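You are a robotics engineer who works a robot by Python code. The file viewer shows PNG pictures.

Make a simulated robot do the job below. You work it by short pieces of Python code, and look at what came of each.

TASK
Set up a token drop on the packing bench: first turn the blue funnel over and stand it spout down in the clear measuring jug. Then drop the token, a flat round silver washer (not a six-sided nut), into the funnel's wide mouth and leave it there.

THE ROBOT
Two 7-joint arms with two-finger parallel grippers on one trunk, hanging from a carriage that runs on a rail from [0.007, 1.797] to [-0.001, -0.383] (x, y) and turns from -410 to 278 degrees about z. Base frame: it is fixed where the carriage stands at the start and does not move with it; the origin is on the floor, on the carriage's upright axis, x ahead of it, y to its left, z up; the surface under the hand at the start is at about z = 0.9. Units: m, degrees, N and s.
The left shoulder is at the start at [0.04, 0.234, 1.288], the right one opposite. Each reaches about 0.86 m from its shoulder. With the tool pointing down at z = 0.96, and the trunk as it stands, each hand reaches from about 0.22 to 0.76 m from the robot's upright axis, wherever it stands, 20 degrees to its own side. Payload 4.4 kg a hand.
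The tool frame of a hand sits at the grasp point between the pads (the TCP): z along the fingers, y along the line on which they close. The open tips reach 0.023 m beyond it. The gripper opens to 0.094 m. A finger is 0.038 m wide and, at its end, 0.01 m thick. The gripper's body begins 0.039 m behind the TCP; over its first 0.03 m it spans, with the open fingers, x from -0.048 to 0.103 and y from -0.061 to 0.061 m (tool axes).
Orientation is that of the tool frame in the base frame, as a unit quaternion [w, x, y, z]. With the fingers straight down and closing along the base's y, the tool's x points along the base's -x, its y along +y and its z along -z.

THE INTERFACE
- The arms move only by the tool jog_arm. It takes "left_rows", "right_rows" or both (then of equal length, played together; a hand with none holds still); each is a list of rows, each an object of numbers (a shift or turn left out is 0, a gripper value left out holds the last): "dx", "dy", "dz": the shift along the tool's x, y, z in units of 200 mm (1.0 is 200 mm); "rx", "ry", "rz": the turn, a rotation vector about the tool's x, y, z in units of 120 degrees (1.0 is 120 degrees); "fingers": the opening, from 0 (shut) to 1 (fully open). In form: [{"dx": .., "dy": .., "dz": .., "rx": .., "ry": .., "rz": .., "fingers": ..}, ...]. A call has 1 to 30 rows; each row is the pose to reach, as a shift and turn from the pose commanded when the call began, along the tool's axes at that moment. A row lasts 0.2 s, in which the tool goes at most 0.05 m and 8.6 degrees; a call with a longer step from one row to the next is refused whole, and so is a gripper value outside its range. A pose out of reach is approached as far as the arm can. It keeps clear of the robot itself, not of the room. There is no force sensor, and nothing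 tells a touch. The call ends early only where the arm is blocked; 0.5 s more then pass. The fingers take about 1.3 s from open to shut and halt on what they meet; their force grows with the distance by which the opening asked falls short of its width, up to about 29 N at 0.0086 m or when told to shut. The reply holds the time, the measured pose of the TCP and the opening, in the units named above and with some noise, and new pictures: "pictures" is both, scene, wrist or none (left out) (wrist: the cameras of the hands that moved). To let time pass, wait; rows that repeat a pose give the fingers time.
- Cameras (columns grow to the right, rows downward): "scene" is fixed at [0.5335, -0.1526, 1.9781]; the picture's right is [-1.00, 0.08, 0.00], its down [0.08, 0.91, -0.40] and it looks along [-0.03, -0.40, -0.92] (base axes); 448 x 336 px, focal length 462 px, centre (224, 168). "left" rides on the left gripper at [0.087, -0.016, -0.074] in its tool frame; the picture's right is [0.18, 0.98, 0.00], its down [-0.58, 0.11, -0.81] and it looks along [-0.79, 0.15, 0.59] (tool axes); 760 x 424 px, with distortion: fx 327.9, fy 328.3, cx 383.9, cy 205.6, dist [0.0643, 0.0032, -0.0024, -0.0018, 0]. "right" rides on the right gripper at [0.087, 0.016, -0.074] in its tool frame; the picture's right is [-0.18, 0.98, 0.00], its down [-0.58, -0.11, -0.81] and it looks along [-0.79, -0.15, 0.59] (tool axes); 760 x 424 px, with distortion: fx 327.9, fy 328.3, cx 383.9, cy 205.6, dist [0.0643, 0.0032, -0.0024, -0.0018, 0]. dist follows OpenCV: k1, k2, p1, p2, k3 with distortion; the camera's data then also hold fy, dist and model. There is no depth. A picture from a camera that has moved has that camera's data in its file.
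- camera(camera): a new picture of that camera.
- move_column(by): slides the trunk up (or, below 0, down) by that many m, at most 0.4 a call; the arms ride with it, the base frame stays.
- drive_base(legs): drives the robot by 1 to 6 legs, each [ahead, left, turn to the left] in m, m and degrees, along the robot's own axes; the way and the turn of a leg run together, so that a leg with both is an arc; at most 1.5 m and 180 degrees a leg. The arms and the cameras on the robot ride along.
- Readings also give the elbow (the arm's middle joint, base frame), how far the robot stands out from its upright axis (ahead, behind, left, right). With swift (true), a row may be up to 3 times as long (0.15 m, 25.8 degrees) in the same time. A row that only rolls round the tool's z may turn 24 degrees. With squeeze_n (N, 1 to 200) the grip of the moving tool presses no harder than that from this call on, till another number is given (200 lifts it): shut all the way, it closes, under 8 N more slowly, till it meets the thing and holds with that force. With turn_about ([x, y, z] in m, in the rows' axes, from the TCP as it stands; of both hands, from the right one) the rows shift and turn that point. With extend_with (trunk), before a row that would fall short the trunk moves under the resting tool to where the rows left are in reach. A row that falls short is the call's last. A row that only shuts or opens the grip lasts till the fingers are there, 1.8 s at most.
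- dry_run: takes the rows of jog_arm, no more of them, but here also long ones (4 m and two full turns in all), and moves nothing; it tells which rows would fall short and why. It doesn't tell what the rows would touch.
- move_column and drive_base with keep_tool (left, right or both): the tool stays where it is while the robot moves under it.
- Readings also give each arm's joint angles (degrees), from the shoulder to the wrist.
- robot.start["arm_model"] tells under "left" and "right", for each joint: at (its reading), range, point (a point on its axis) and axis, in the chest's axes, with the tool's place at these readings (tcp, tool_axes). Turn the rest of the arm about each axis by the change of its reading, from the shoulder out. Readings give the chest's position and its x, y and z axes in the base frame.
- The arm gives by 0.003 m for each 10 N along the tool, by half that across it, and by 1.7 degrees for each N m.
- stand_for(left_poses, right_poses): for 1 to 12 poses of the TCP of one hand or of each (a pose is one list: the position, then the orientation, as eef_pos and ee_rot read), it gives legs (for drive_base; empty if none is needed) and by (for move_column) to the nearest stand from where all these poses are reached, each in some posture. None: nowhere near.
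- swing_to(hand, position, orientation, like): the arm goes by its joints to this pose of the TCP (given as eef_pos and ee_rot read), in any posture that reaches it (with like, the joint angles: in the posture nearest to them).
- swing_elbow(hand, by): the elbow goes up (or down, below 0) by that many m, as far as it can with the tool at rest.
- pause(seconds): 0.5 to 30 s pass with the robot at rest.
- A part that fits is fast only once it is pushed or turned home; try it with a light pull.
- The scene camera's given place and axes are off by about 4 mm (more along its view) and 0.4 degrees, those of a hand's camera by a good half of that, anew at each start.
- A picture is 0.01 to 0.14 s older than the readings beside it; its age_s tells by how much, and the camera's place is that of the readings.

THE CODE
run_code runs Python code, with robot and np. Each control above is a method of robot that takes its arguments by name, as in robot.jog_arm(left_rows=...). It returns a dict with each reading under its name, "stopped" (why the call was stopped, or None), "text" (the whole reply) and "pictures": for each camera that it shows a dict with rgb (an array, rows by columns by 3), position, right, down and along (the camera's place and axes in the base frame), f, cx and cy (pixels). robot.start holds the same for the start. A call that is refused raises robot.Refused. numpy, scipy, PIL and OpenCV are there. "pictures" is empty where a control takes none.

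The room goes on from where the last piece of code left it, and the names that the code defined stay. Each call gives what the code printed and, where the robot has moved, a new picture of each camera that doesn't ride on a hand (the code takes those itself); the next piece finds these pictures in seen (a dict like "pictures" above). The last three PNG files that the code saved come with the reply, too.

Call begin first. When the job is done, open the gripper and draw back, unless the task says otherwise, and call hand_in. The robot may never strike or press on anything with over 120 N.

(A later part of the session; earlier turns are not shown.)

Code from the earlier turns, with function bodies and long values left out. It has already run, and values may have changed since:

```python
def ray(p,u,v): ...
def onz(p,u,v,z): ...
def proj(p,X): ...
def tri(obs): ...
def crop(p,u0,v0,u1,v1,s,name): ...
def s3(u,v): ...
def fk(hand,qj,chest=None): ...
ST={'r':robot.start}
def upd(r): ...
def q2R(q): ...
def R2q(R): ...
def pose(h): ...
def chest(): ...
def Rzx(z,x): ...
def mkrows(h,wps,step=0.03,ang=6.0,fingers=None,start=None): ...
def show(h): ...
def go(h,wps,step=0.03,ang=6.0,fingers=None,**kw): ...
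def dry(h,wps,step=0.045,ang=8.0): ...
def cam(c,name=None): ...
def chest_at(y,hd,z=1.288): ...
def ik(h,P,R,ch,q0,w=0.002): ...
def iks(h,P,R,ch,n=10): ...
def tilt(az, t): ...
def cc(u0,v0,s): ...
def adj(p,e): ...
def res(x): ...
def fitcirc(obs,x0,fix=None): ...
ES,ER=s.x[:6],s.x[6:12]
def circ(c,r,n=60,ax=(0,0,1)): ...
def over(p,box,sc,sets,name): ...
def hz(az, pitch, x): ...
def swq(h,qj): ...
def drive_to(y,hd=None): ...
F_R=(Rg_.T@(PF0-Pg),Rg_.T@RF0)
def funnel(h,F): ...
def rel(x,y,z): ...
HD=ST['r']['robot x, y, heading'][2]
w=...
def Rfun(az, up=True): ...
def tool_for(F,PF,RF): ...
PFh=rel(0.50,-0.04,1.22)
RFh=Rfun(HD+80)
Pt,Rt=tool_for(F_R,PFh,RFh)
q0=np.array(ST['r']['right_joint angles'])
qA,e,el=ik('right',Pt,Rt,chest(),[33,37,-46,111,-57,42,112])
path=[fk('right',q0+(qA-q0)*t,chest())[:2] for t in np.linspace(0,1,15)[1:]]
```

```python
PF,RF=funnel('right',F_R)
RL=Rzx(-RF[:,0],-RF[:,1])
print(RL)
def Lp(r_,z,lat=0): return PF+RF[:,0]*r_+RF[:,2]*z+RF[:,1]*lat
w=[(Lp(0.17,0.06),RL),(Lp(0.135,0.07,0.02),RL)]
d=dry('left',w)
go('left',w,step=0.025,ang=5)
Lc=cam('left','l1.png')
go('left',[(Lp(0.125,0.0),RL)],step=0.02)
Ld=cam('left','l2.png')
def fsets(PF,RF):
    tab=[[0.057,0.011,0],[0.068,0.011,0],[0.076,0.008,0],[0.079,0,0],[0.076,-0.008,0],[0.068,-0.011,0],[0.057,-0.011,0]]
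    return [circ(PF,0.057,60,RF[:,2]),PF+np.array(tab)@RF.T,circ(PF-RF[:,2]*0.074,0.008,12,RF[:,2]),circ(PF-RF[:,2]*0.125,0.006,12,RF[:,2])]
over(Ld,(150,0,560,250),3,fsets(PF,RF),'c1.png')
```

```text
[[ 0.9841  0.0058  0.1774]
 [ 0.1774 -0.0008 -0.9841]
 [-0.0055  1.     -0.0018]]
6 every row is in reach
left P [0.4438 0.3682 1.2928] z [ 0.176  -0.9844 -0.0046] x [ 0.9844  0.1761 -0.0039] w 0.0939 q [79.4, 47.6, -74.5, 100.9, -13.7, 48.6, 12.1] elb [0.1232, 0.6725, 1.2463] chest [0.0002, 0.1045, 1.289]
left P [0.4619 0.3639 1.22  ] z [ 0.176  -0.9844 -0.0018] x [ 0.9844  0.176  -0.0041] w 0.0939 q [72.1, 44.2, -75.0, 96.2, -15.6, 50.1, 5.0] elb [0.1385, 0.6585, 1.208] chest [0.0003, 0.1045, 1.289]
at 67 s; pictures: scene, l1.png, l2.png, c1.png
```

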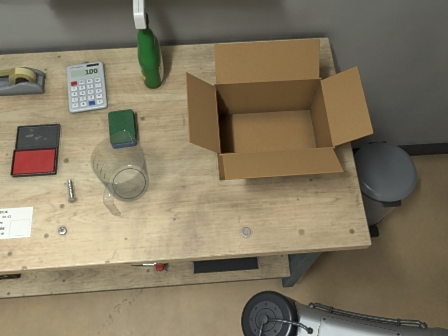

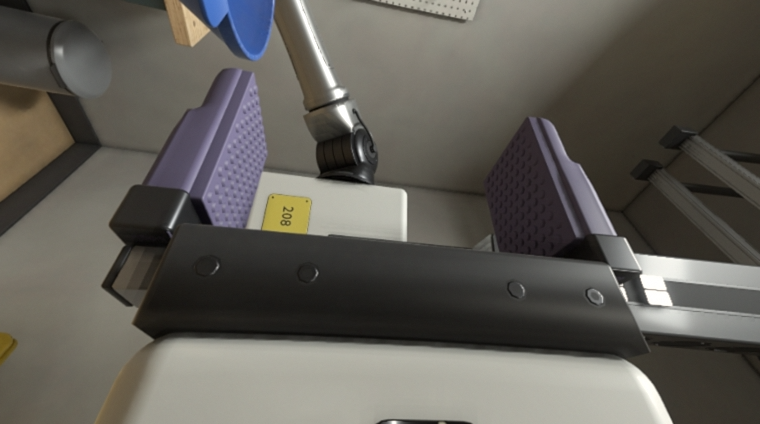

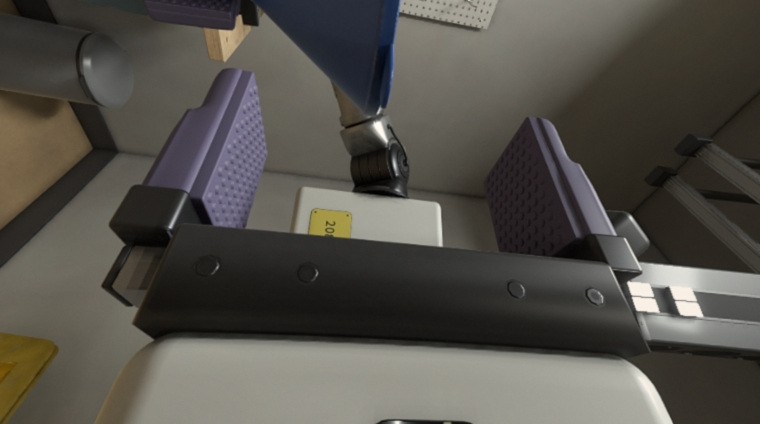

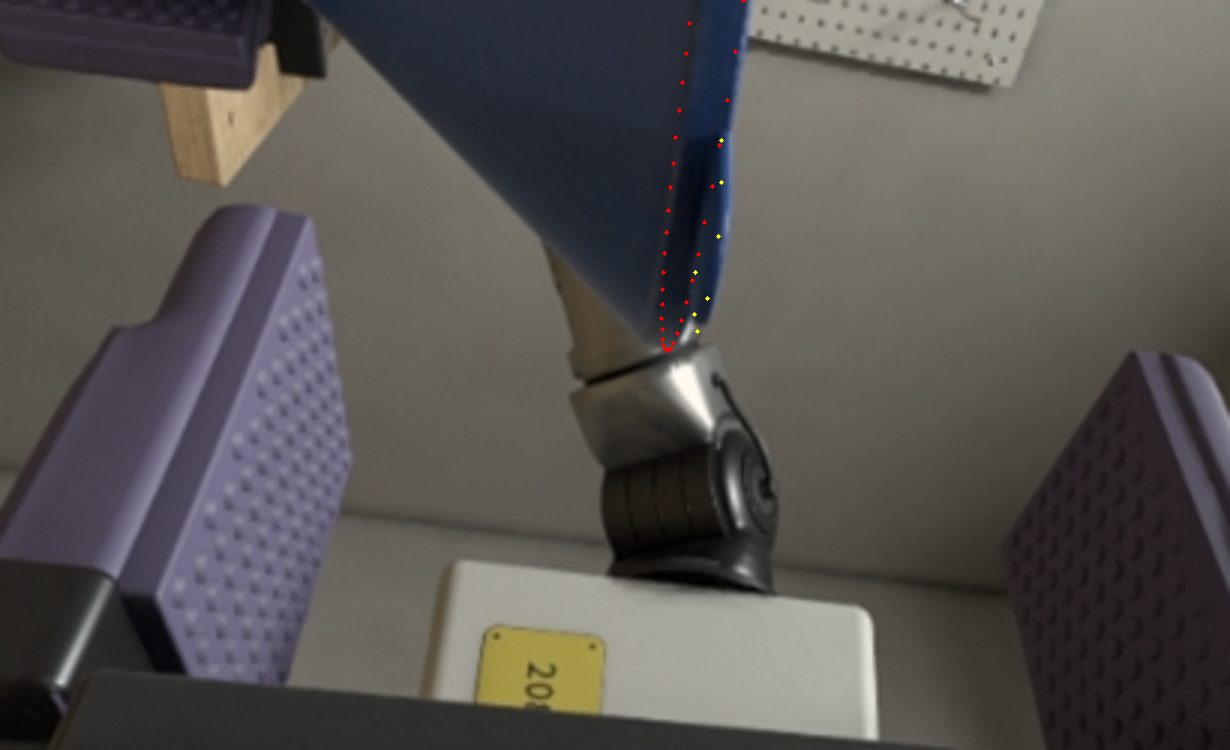

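```python
go('left',[(Lp(0.115,-0.001),RL)],step=0.003,fingers=0.3)
go('left',[(Lp(0.088,-0.001),RL)],step=0.008)
Le=cam('left','l2.png')
def padsets(h,w=None):
    P,R=pose(h);w=ST['r'][h+'_grip_width'] if w is None else w
    pts=[[x,sy*w/2,z] for sy in(-1,1) for x,z in [(0.019,0.023),(0,0.023),(-0.019,0.023),(0.019,0),(0.019,0.01)]]
    return [P+np.array(pts)@R.T]
over(Le,(280,20,500,250),5,fsets(PF,RF)[:2]+padsets('left'),'c1.png')
over(Lc,(170,0,330,100),6,fsets(PF,RF)[:2],'c2.png')
```

```text
left P [0.4637 0.3534 1.221 ] z [ 0.1762 -0.9844 -0.0004] x [ 0.9844  0.1762 -0.0042] w 0.0278 q [72.2, 43.1, -75.1, 96.5, -16.0, 48.7, 5.4] elb [0.1454, 0.6539, 1.2073] chest [0.0003, 0.1044, 1.289]
left P [0.4708 0.3256 1.2199] z [ 0.1802 -0.9836 -0.0024] x [ 0.9836  0.1802 -0.0111] w 0.0278 q [72.4, 40.5, -75.9, 97.4, -17.1, 45.0, 6.4] elb [0.1549, 0.647, 1.2052] chest [0.0002, 0.1045, 1.289]
at 70 s; pictures: scene, l2.png, c1.png, c2.png
```

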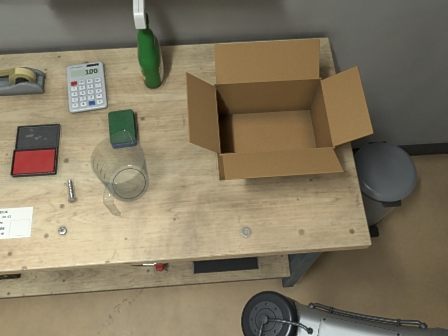

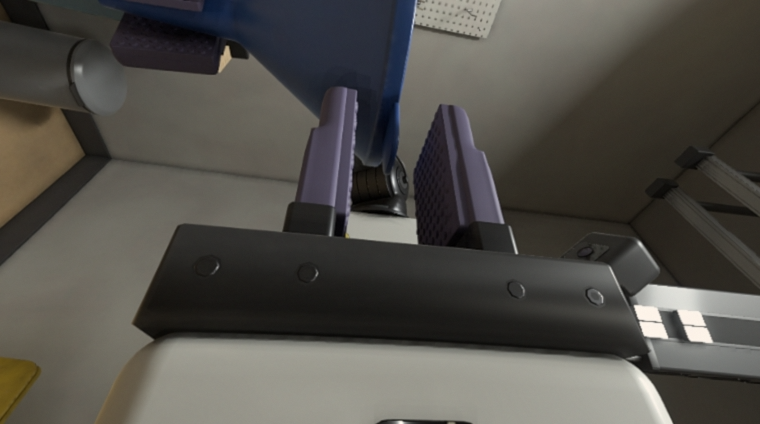

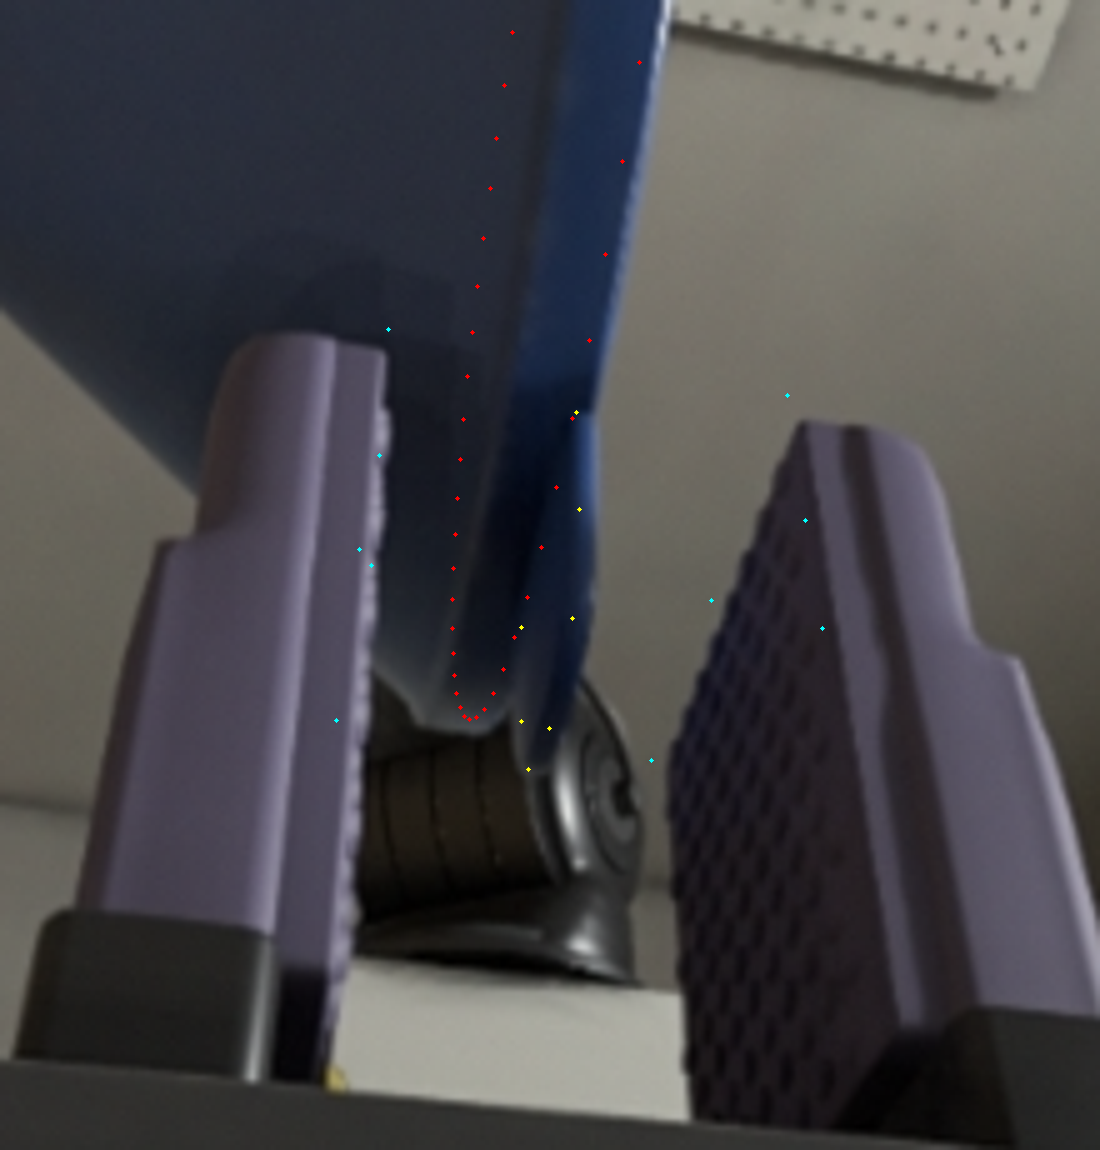

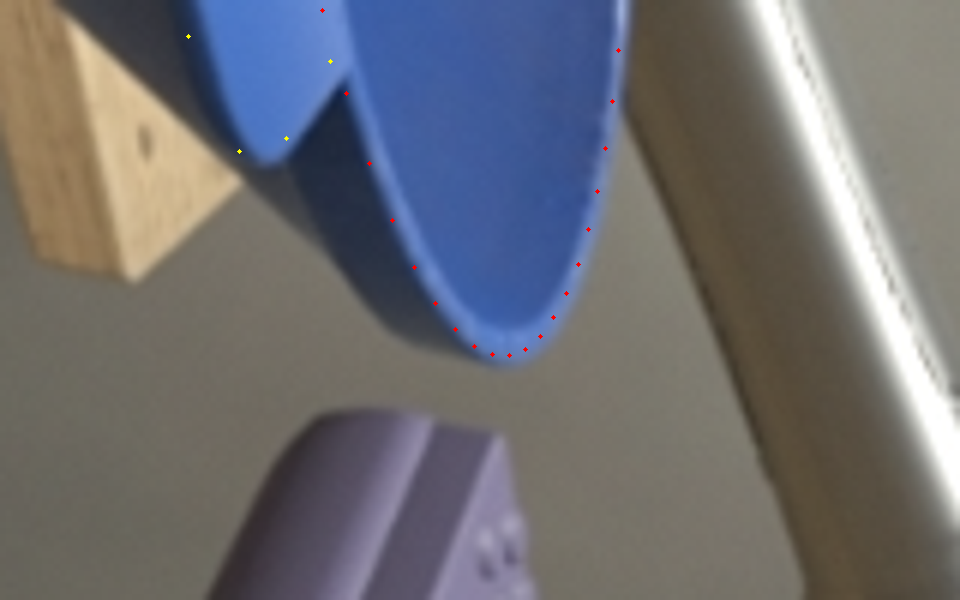

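```python
r=upd(robot.jog_arm(left_rows=[dict(fingers=0.12)],squeeze_n=200))
r=upd(robot.jog_arm(left_rows=[dict(fingers=0),dict(fingers=0),dict(fingers=0),dict(fingers=0)]));show('left');show('right')
Lf=cam('left','l2.png');cam('right','r1.png')
over(Lf,(280,20,500,250),5,fsets(PF,RF)[:2],'c1.png')
```

```text
left P [0.4711 0.3257 1.2201] z [ 0.1817 -0.9834 -0.0006] x [ 0.9833  0.1817 -0.007 ] w 0.0014 q [72.4, 40.5, -75.9, 97.4, -17.1, 45.0, 6.3] elb [0.1549, 0.647, 1.2052] chest [0.0003, 0.1044, 1.289]
right P [0.4851 0.2389 1.1179] z [-0.1681  0.9704  0.1733] x [-0.0337  0.1701 -0.9849] w 0.0171 q [52.5, 41.8, -72.6, 104.8, 1.5, 23.7, 61.8] elb [0.4248, -0.2322, 1.1155] chest [0.0003, 0.1044, 1.289]
at 72 s; pictures: scene, l2.png, r1.png, c1.png
```

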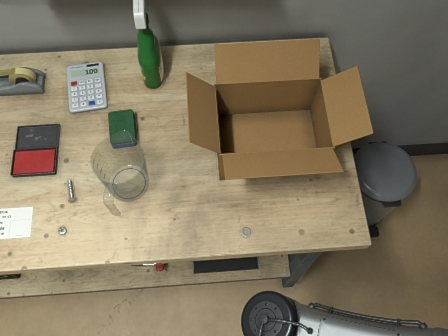

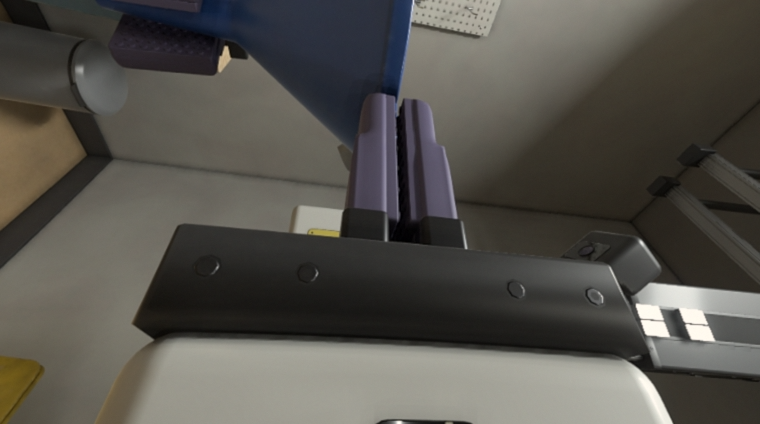

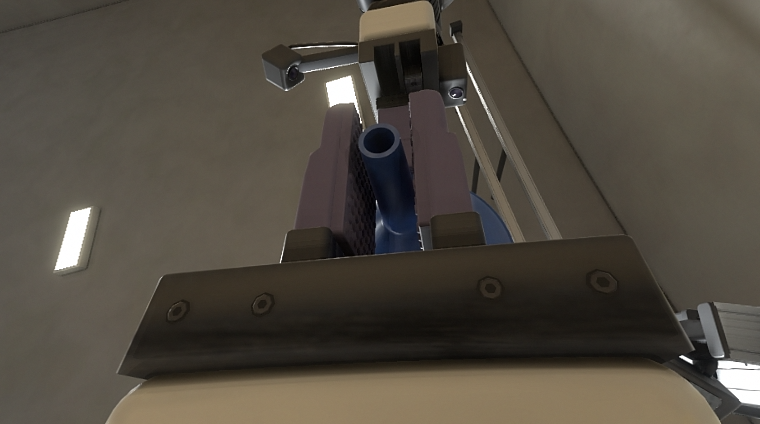

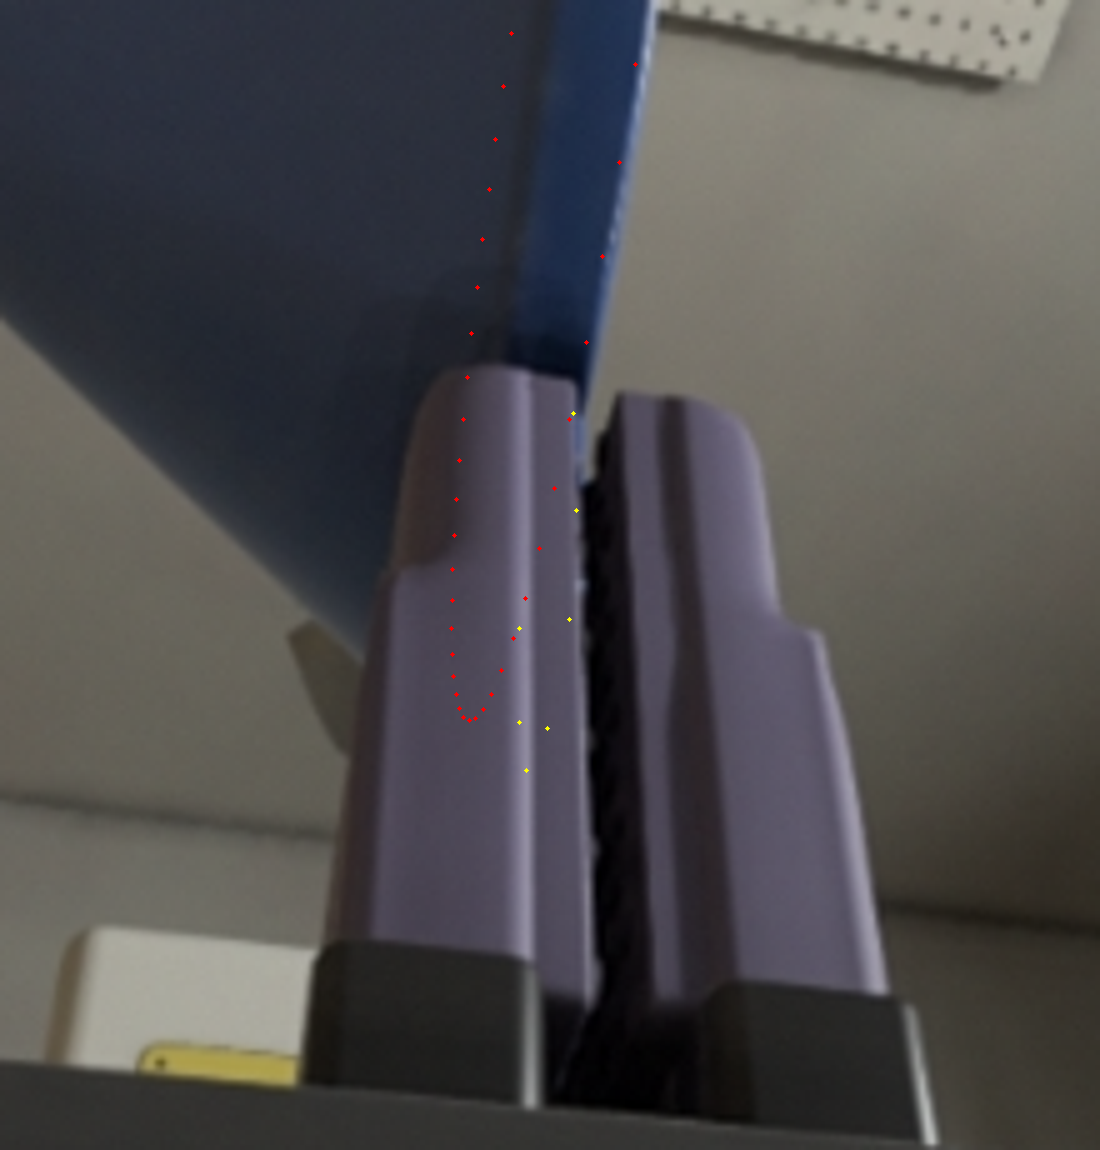

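```python
r=upd(robot.jog_arm(right_rows=[dict(fingers=0.26),dict(fingers=0.26),dict(fingers=0.26)]));r=upd(robot.pause(seconds=1.5));show('left');show('right')
Lg=cam('left','l2.png');cam('right','r1.png')
```

```text
left P [0.471  0.3256 1.2199] z [ 0.1816 -0.9834 -0.0023] x [ 0.9833  0.1816 -0.0097] w 0.0014 q [72.4, 40.5, -75.9, 97.4, -17.1, 45.0, 6.4] elb [0.1549, 0.647, 1.2052] chest [0.0003, 0.1044, 1.289]
right P [0.4849 0.2389 1.1179] z [-0.1593  0.9717  0.1742] x [-0.032   0.1713 -0.9847] w 0.024 q [52.2, 41.8, -72.3, 105.1, 1.6, 23.0, 61.5] elb [0.4242, -0.2339, 1.1114] chest [0.0003, 0.1044, 1.289]
at 75 s; pictures: scene, l2.png, r1.png
```

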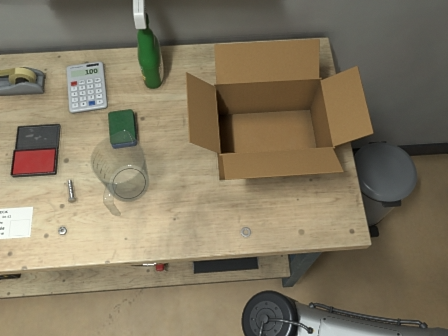

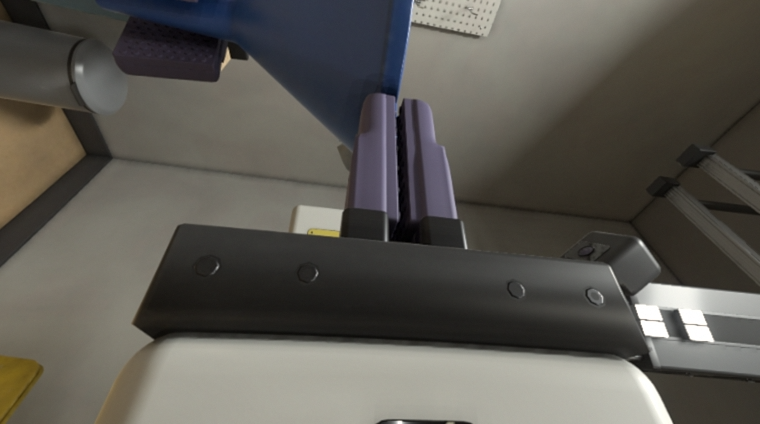

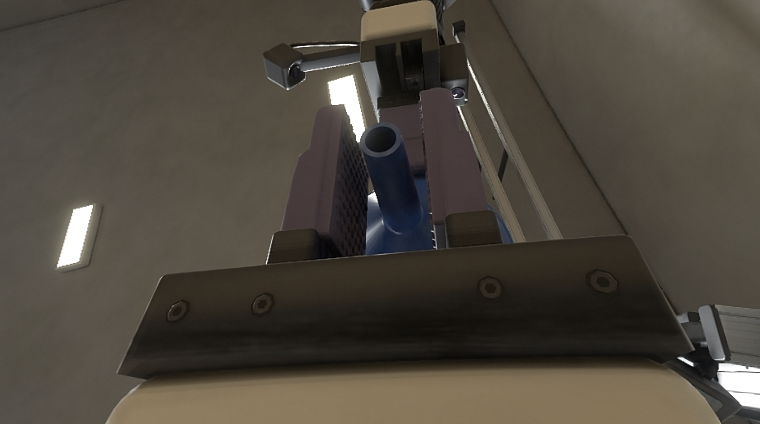

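```python
r=upd(robot.jog_arm(right_rows=[dict(fingers=0.7)]))
Pr,Rr=pose('right')
go('right',[(Pr-Rr[:,2]*0.05+[0,0,-0.005],None),(Pr-Rr[:,2]*0.11+[0,0,-0.04],None)],step=0.012,fingers=1.0)
Pl,Rl=pose('left')
F_L=(Rl.T@(PF-Pl),Rl.T@RF);print(F_L)
Rm_=cam('right','r1.png');Lh=cam('left','l1.png')
over(adj(Rm_,ER),(240,0,560,250),4,fsets(*funnel('left',F_L)),'c1.png')
```

```text
right P [0.5033 0.1324 1.0602] z [-0.1701  0.9704  0.1714] x [-0.0337  0.1681 -0.9852] w 0.0942 q [43.4, 53.0, -69.6, 102.0, 2.7, 39.1, 56.9] elb [0.3835, -0.3039, 1.1146] chest [0.0003, 0.1043, 1.289]
(array([-0.0015,  0.001 ,  0.0869]), array([[ 0.0042, -1.    , -0.0042],
       [-0.0005, -0.0042,  1.    ],
       [-1.    , -0.0042, -0.0005]]))
at 79 s; pictures: scene, r1.png, l1.png, c1.png
```

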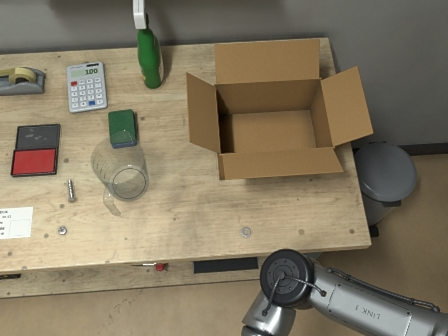

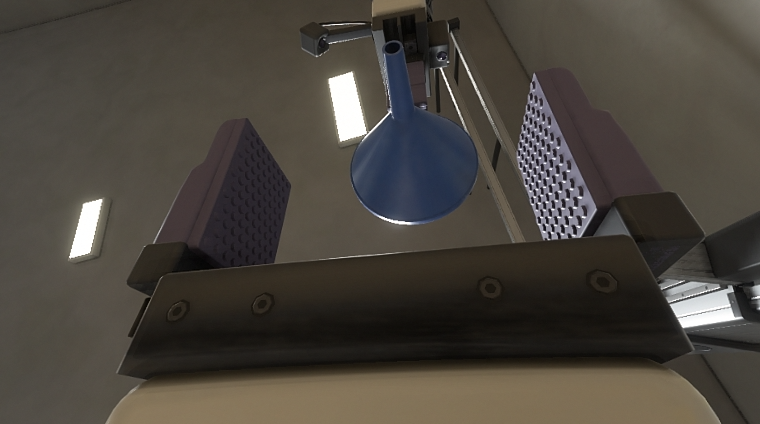

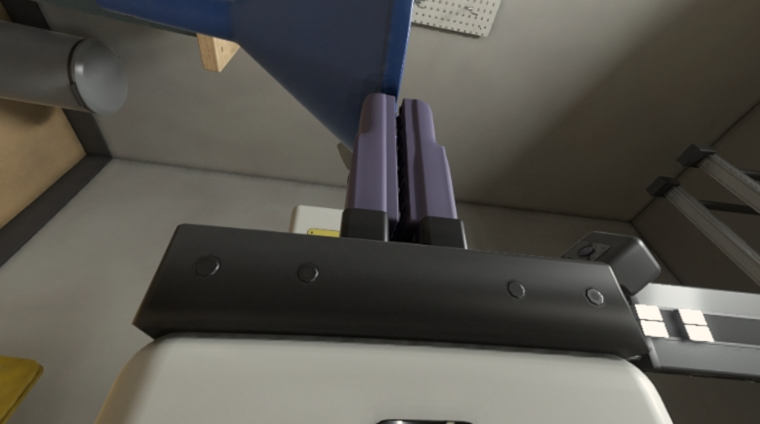

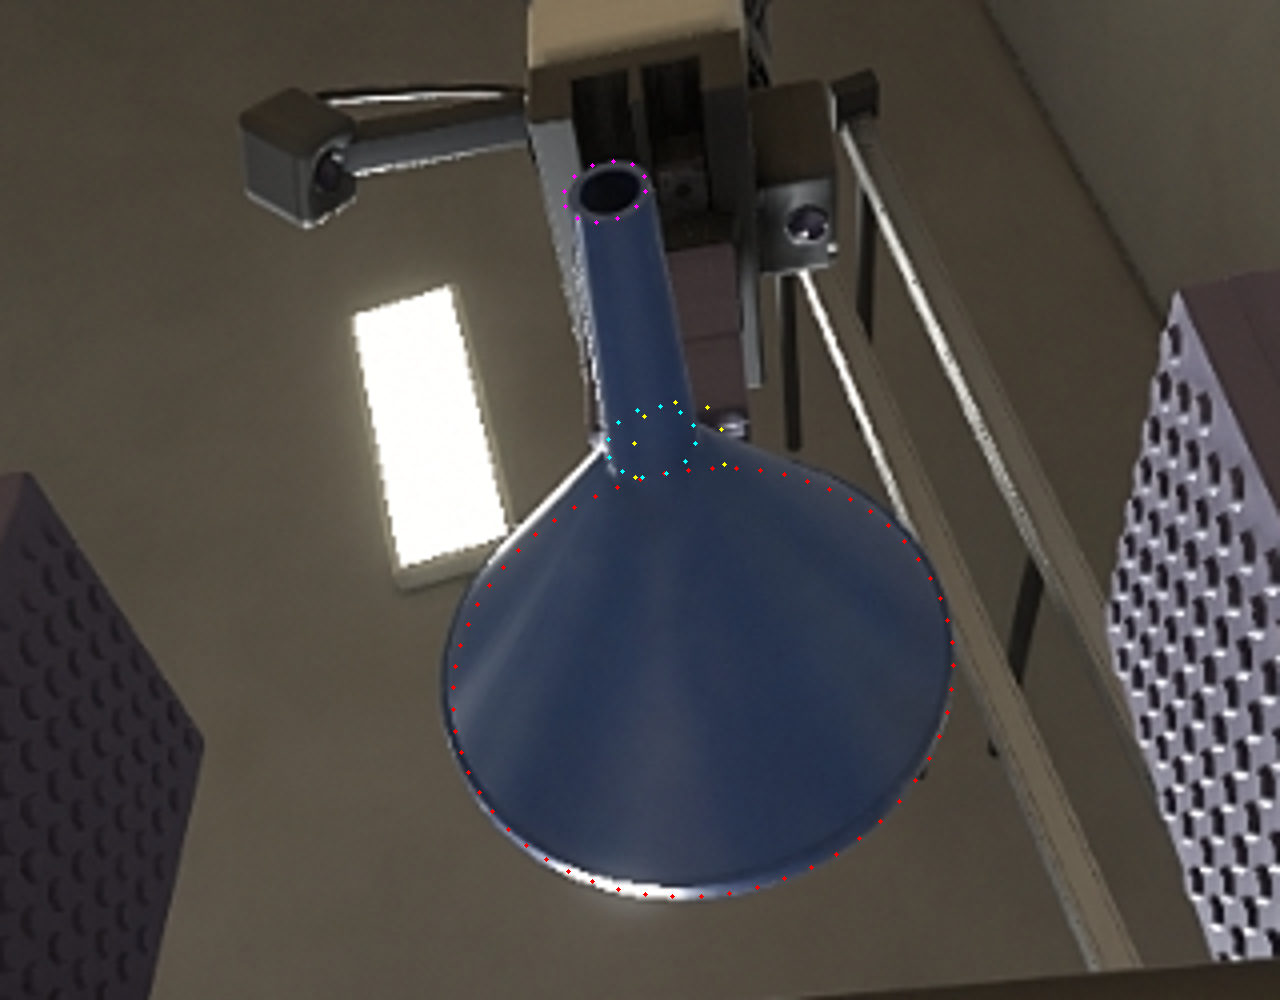

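```python
w=[(rel(0.42,-0.24,1.12),None),(rel(0.34,-0.24,1.33),hz(HD+60,0,[0,0,-1]))]
d=dry('right',w)
if 'every row' in d['text']: go('right',w,step=0.035,ang=7)
w=[tool_for(F_L,rel(0.58,0.12,1.24),Rfun(HD-55+180)),tool_for(F_L,rel(0.60,0.34,1.26),Rfun(HD-5+180))]
d=dry('left',w)
if 'every row' in d['text']: go('left',w,step=0.025,ang=5)
print(ST['r']['text']);cam('left','l1.png');
```

```text
8 right hand would fall short: row 8 (row 8: joint 4 at its end (1 is at the shoulder); short by 0.035 m and 3.0 degrees; the last pose is in reach with the trunk moved by -0.1 m; with extend_with the robot looks for a place from which the rows are in reach)
13 every row is in reach
left P [0.3619 0.6084 1.2572] z [0.9641 0.2656 0.0009] x [-0.2656  0.9641 -0.0082] w 0.0014 q [79.3, 81.3, -84.5, 133.1, -7.1, -47.2, 4.0] elb [-0.0868, 0.7093, 1.2745] chest [0.0003, 0.1045, 1.289]
time: 82.8
left_eef_pos: [0.3619, 0.6084, 1.2572]
left_ee_rot: [0.431, 0.426, 0.564, 0.561]
left_grip_width: 0.0014
left_joint angles: [79.3, 81.3, -84.5, 133.1, -7.1, -47.2, 4.0]
left_elbow: [-0.0868, 0.7093, 1.2745]
right_eef_pos: [0.5034, 0.1328, 1.0602]
right_ee_rot: [0.492, -0.491, 0.415, 0.587]
right_grip_width: 0.0942
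right_joint angles: [43.4, 53.0, -69.6, 102.0, 2.7, 39.1, 56.9]
right_elbow: [0.3835, -0.3039, 1.1146]
left joints allow a turn about the tool's z of: [180.0, -170.0]
trunk travel left (down, up): [-0.426, 0.344]
robot x, y, heading: [-0.0006, 0.1012, 20.1]
stands out: [0.542, 0.094, 0.671, 0.595]
chest position: [0.0003, 0.1045, 1.289]
chest axes: [[0.9393, 0.3431, 0.0], [-0.3431, 0.9393, 0.0001], [0.0, -0.0001, 1.0]]
at 83 s; pictures: scene, l1.png
```

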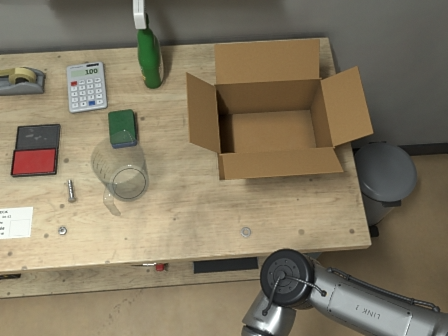

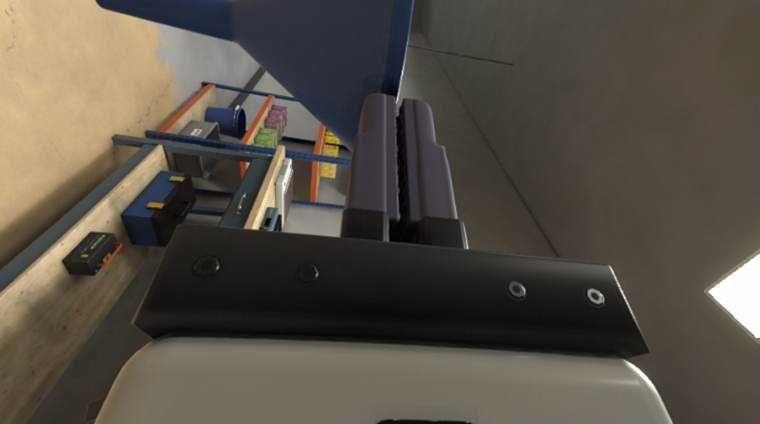

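```python
w=[(rel(0.44,-0.22,1.12),None),(rel(0.40,-0.24,1.33),hz(HD+68,0,[0,0,-1]))]
d=dry('right',w)
assert 'every row' in d['text']
go('right',w,step=0.035,ang=7)
print(ST['r']['stands out'])
r=upd(robot.drive_base(legs=[[0,0,-70]]));print(r['robot x, y, heading']);show('left');show('right')
cam('left','l1.png');cam('right','r1.png');
```

```text
8 every row is in reach
right P [0.4545 0.0149 1.33  ] z [ 0.035   0.9994 -0.003 ] x [-0.0011 -0.003  -1.    ] w 0.0942 q [70.4, 86.3, -61.5, 133.5, -13.6, 21.9, 110.2] elb [0.295, -0.432, 1.2861] chest [0.0003, 0.1046, 1.289]
[0.538, 0.094, 0.671, 0.678]
[-0.0003, 0.1057, -50.2]
left P [ 0.5967 -0.067   1.2575] z [ 0.5743 -0.8186 -0.0012] x [ 0.8186  0.5743 -0.0085] w 0.0014 q [79.3, 81.2, -84.5, 133.1, -7.1, -47.2, 4.0] elb [0.5428, 0.388, 1.2762] chest [0.0002, 0.1043, 1.289]
right P [ 0.068  -0.3562  1.3283] z [ 0.9533  0.302  -0.0014] x [-0.0014 -0.0002 -1.    ] w 0.0942 q [70.3, 86.3, -61.5, 133.5, -13.3, 21.9, 109.8] elb [-0.4087, -0.3529, 1.2855] chest [0.0002, 0.1043, 1.289]
at 89 s; pictures: scene, l1.png, r1.png
```

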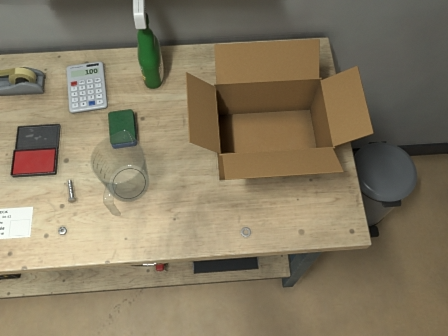

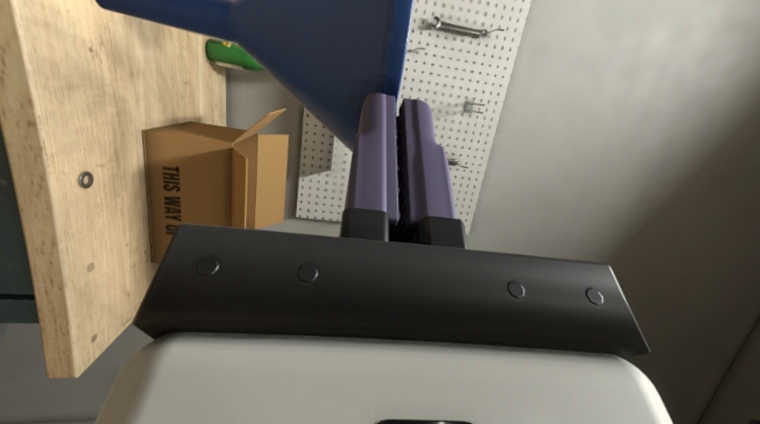

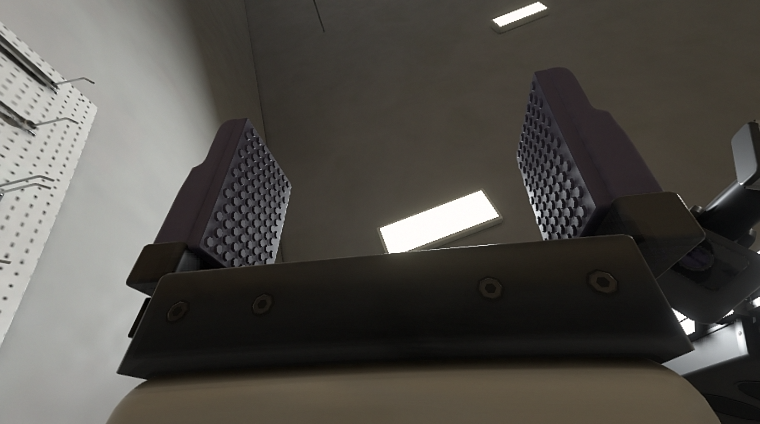

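```python
drive_to(-0.27);show('left');show('right')
JC=np.array([0.722,-0.609,1.046])
RFp=Rfun(125)
w=[tool_for(F_L,JC+[0,0,0.17],RFp)]
d=dry('left',w+[tool_for(F_L,JC,RFp)])
go('left',w,step=0.02,ang=5)
Li=cam('left','l1.png');Sb=cam('scene')
over(adj(Sb,ES),(60,70,260,260),6,[circ(JC,0.0585)]+fsets(*funnel('left',F_L)),'c1.png')
over(Li,(0,0,440,240),3,[circ(JC,0.0585)]+fsets(*funnel('left',F_L)),'c2.png')
```

```text
[-0.0008, -0.2671, -49.9]
left P [ 0.5972 -0.4336  1.2566] z [ 0.5794 -0.815   0.0015] x [ 0.815   0.5794 -0.0094] w 0.0014 q [79.3, 81.2, -84.5, 133.1, -7.2, -47.2, 4.1] elb [0.5392, 0.0249, 1.2739] chest [-0.0004, -0.2677, 1.2877]
right P [ 0.0711 -0.7257  1.3287] z [0.9507 0.3102 0.    ] x [ 0.  0. -1.] w 0.0942 q [70.3, 86.3, -61.5, 133.5, -13.3, 21.9, 109.8] elb [-0.4016, -0.73, 1.2864] chest [-0.0004, -0.2677, 1.2877]
7 every row is in reach
left P [ 0.6731 -0.5358  1.2157] z [ 0.5794 -0.815   0.0015] x [ 0.815   0.5794 -0.0094] w 0.0014 q [75.3, 64.3, -83.9, 108.5, -14.1, -39.7, 8.0] elb [0.5707, -0.0778, 1.248] chest [-0.0003, -0.2672, 1.2924]
at 93 s; pictures: scene, l1.png, c1.png, c2.png
```

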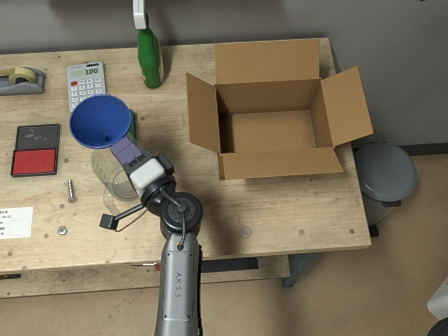

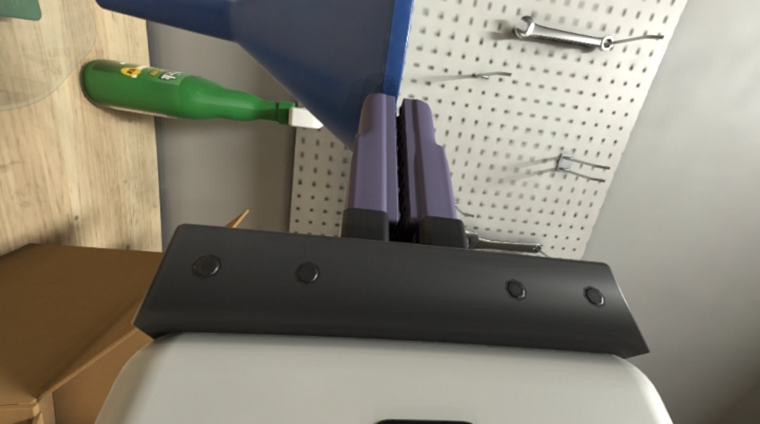

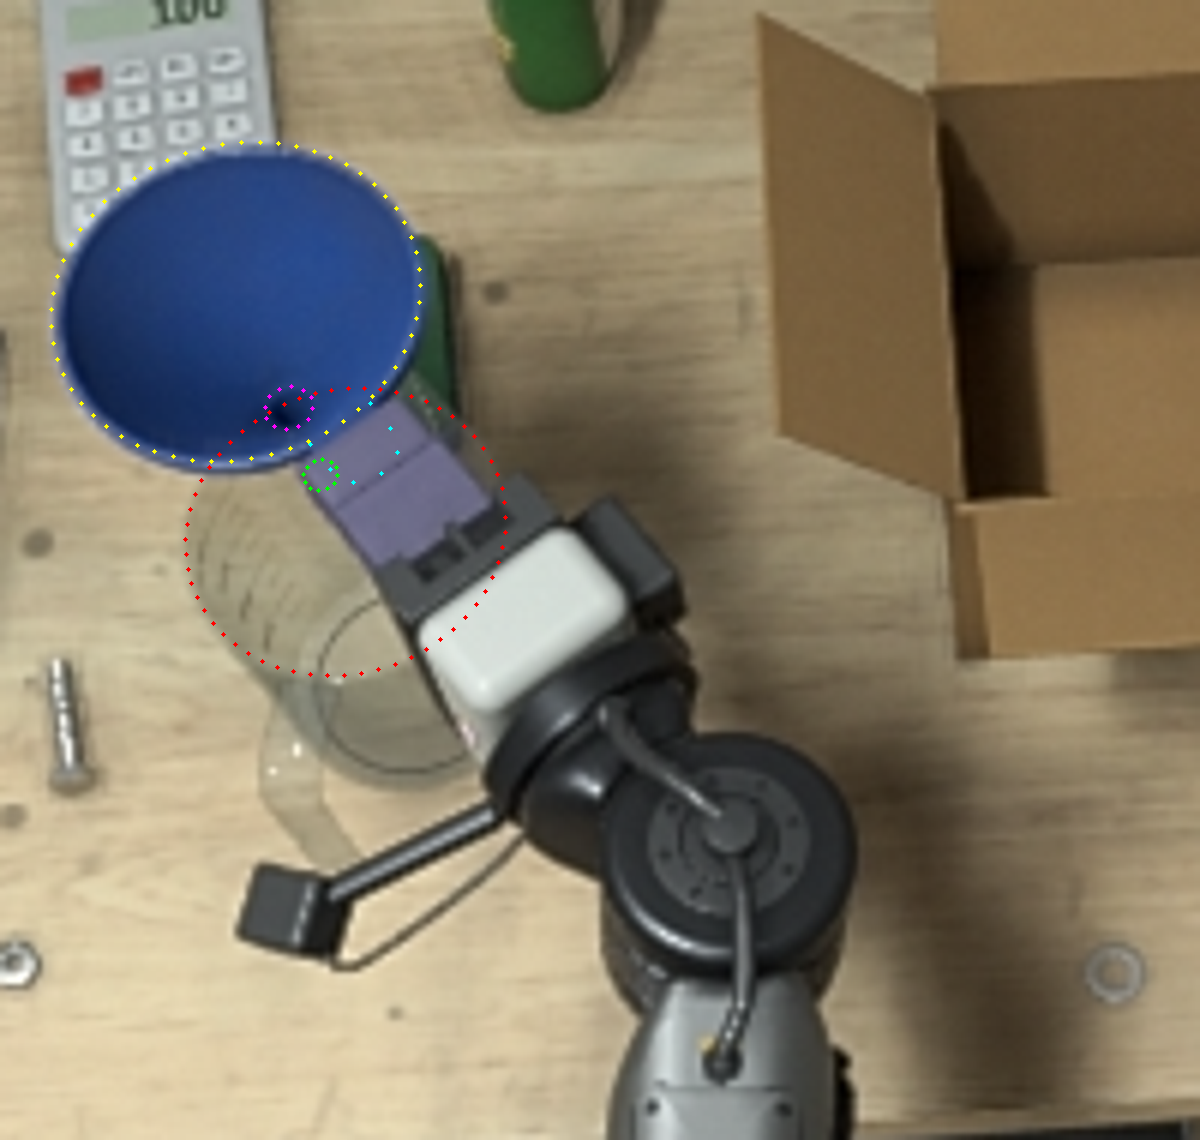

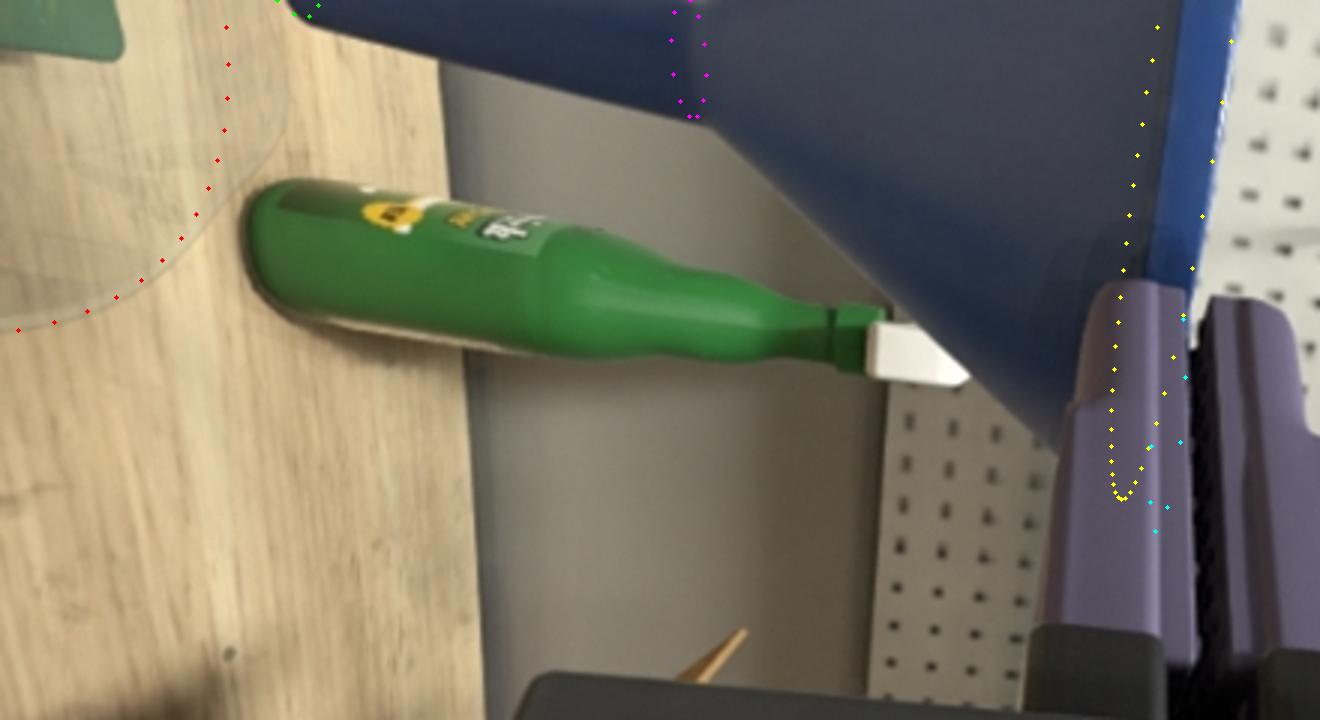

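```python
go('left',[tool_for(F_L,JC+[0,0,0.075],RFp)],step=0.015)
Lj=cam('left')
over(Lj,(0,0,440,240),3,[circ(JC,0.0585)]+fsets(*funnel('left',F_L)),'c3.png')
go('left',[tool_for(F_L,JC+[0,0,0.03],RFp)],step=0.008)
print(funnel('left',F_L))
Lk=cam('left');Sc=cam('scene')
over(adj(Sc,ES),(70,110,180,230),9,[circ(JC,0.0585)]+fsets(*funnel('left',F_L))[:1],'c1.png')
over(Lk,(100,0,440,240),4,[circ(JC,0.0585)]+fsets(*funnel('left',F_L)),'c2.png')
```

```text
left P [ 0.672  -0.5378  1.1204] z [ 0.5791 -0.8153 -0.0018] x [0.8153 0.5791 0.0036] w 0.0014 q [63.9, 61.0, -83.2, 102.9, -31.8, -39.8, 20.0] elb [0.5631, -0.0905, 1.2015] chest [0.0003, -0.2663, 1.2897]
left P [ 0.6741 -0.5371  1.0762] z [ 0.571  -0.821  -0.0016] x [ 0.8209  0.571  -0.0099] w 0.0014 q [57.8, 59.0, -81.4, 98.8, -40.5, -38.9, 26.8] elb [0.5573, -0.0899, 1.1788] chest [0.0004, -0.2663, 1.2897]
(array([ 0.7225, -0.6093,  1.0771]), array([[-0.5675, -0.8234,  0.0053],
       [ 0.8234, -0.5675,  0.0023],
       [ 0.0011,  0.0057,  1.    ]]))
at 97 s; pictures: scene, c3.png, c1.png, c2.png
```

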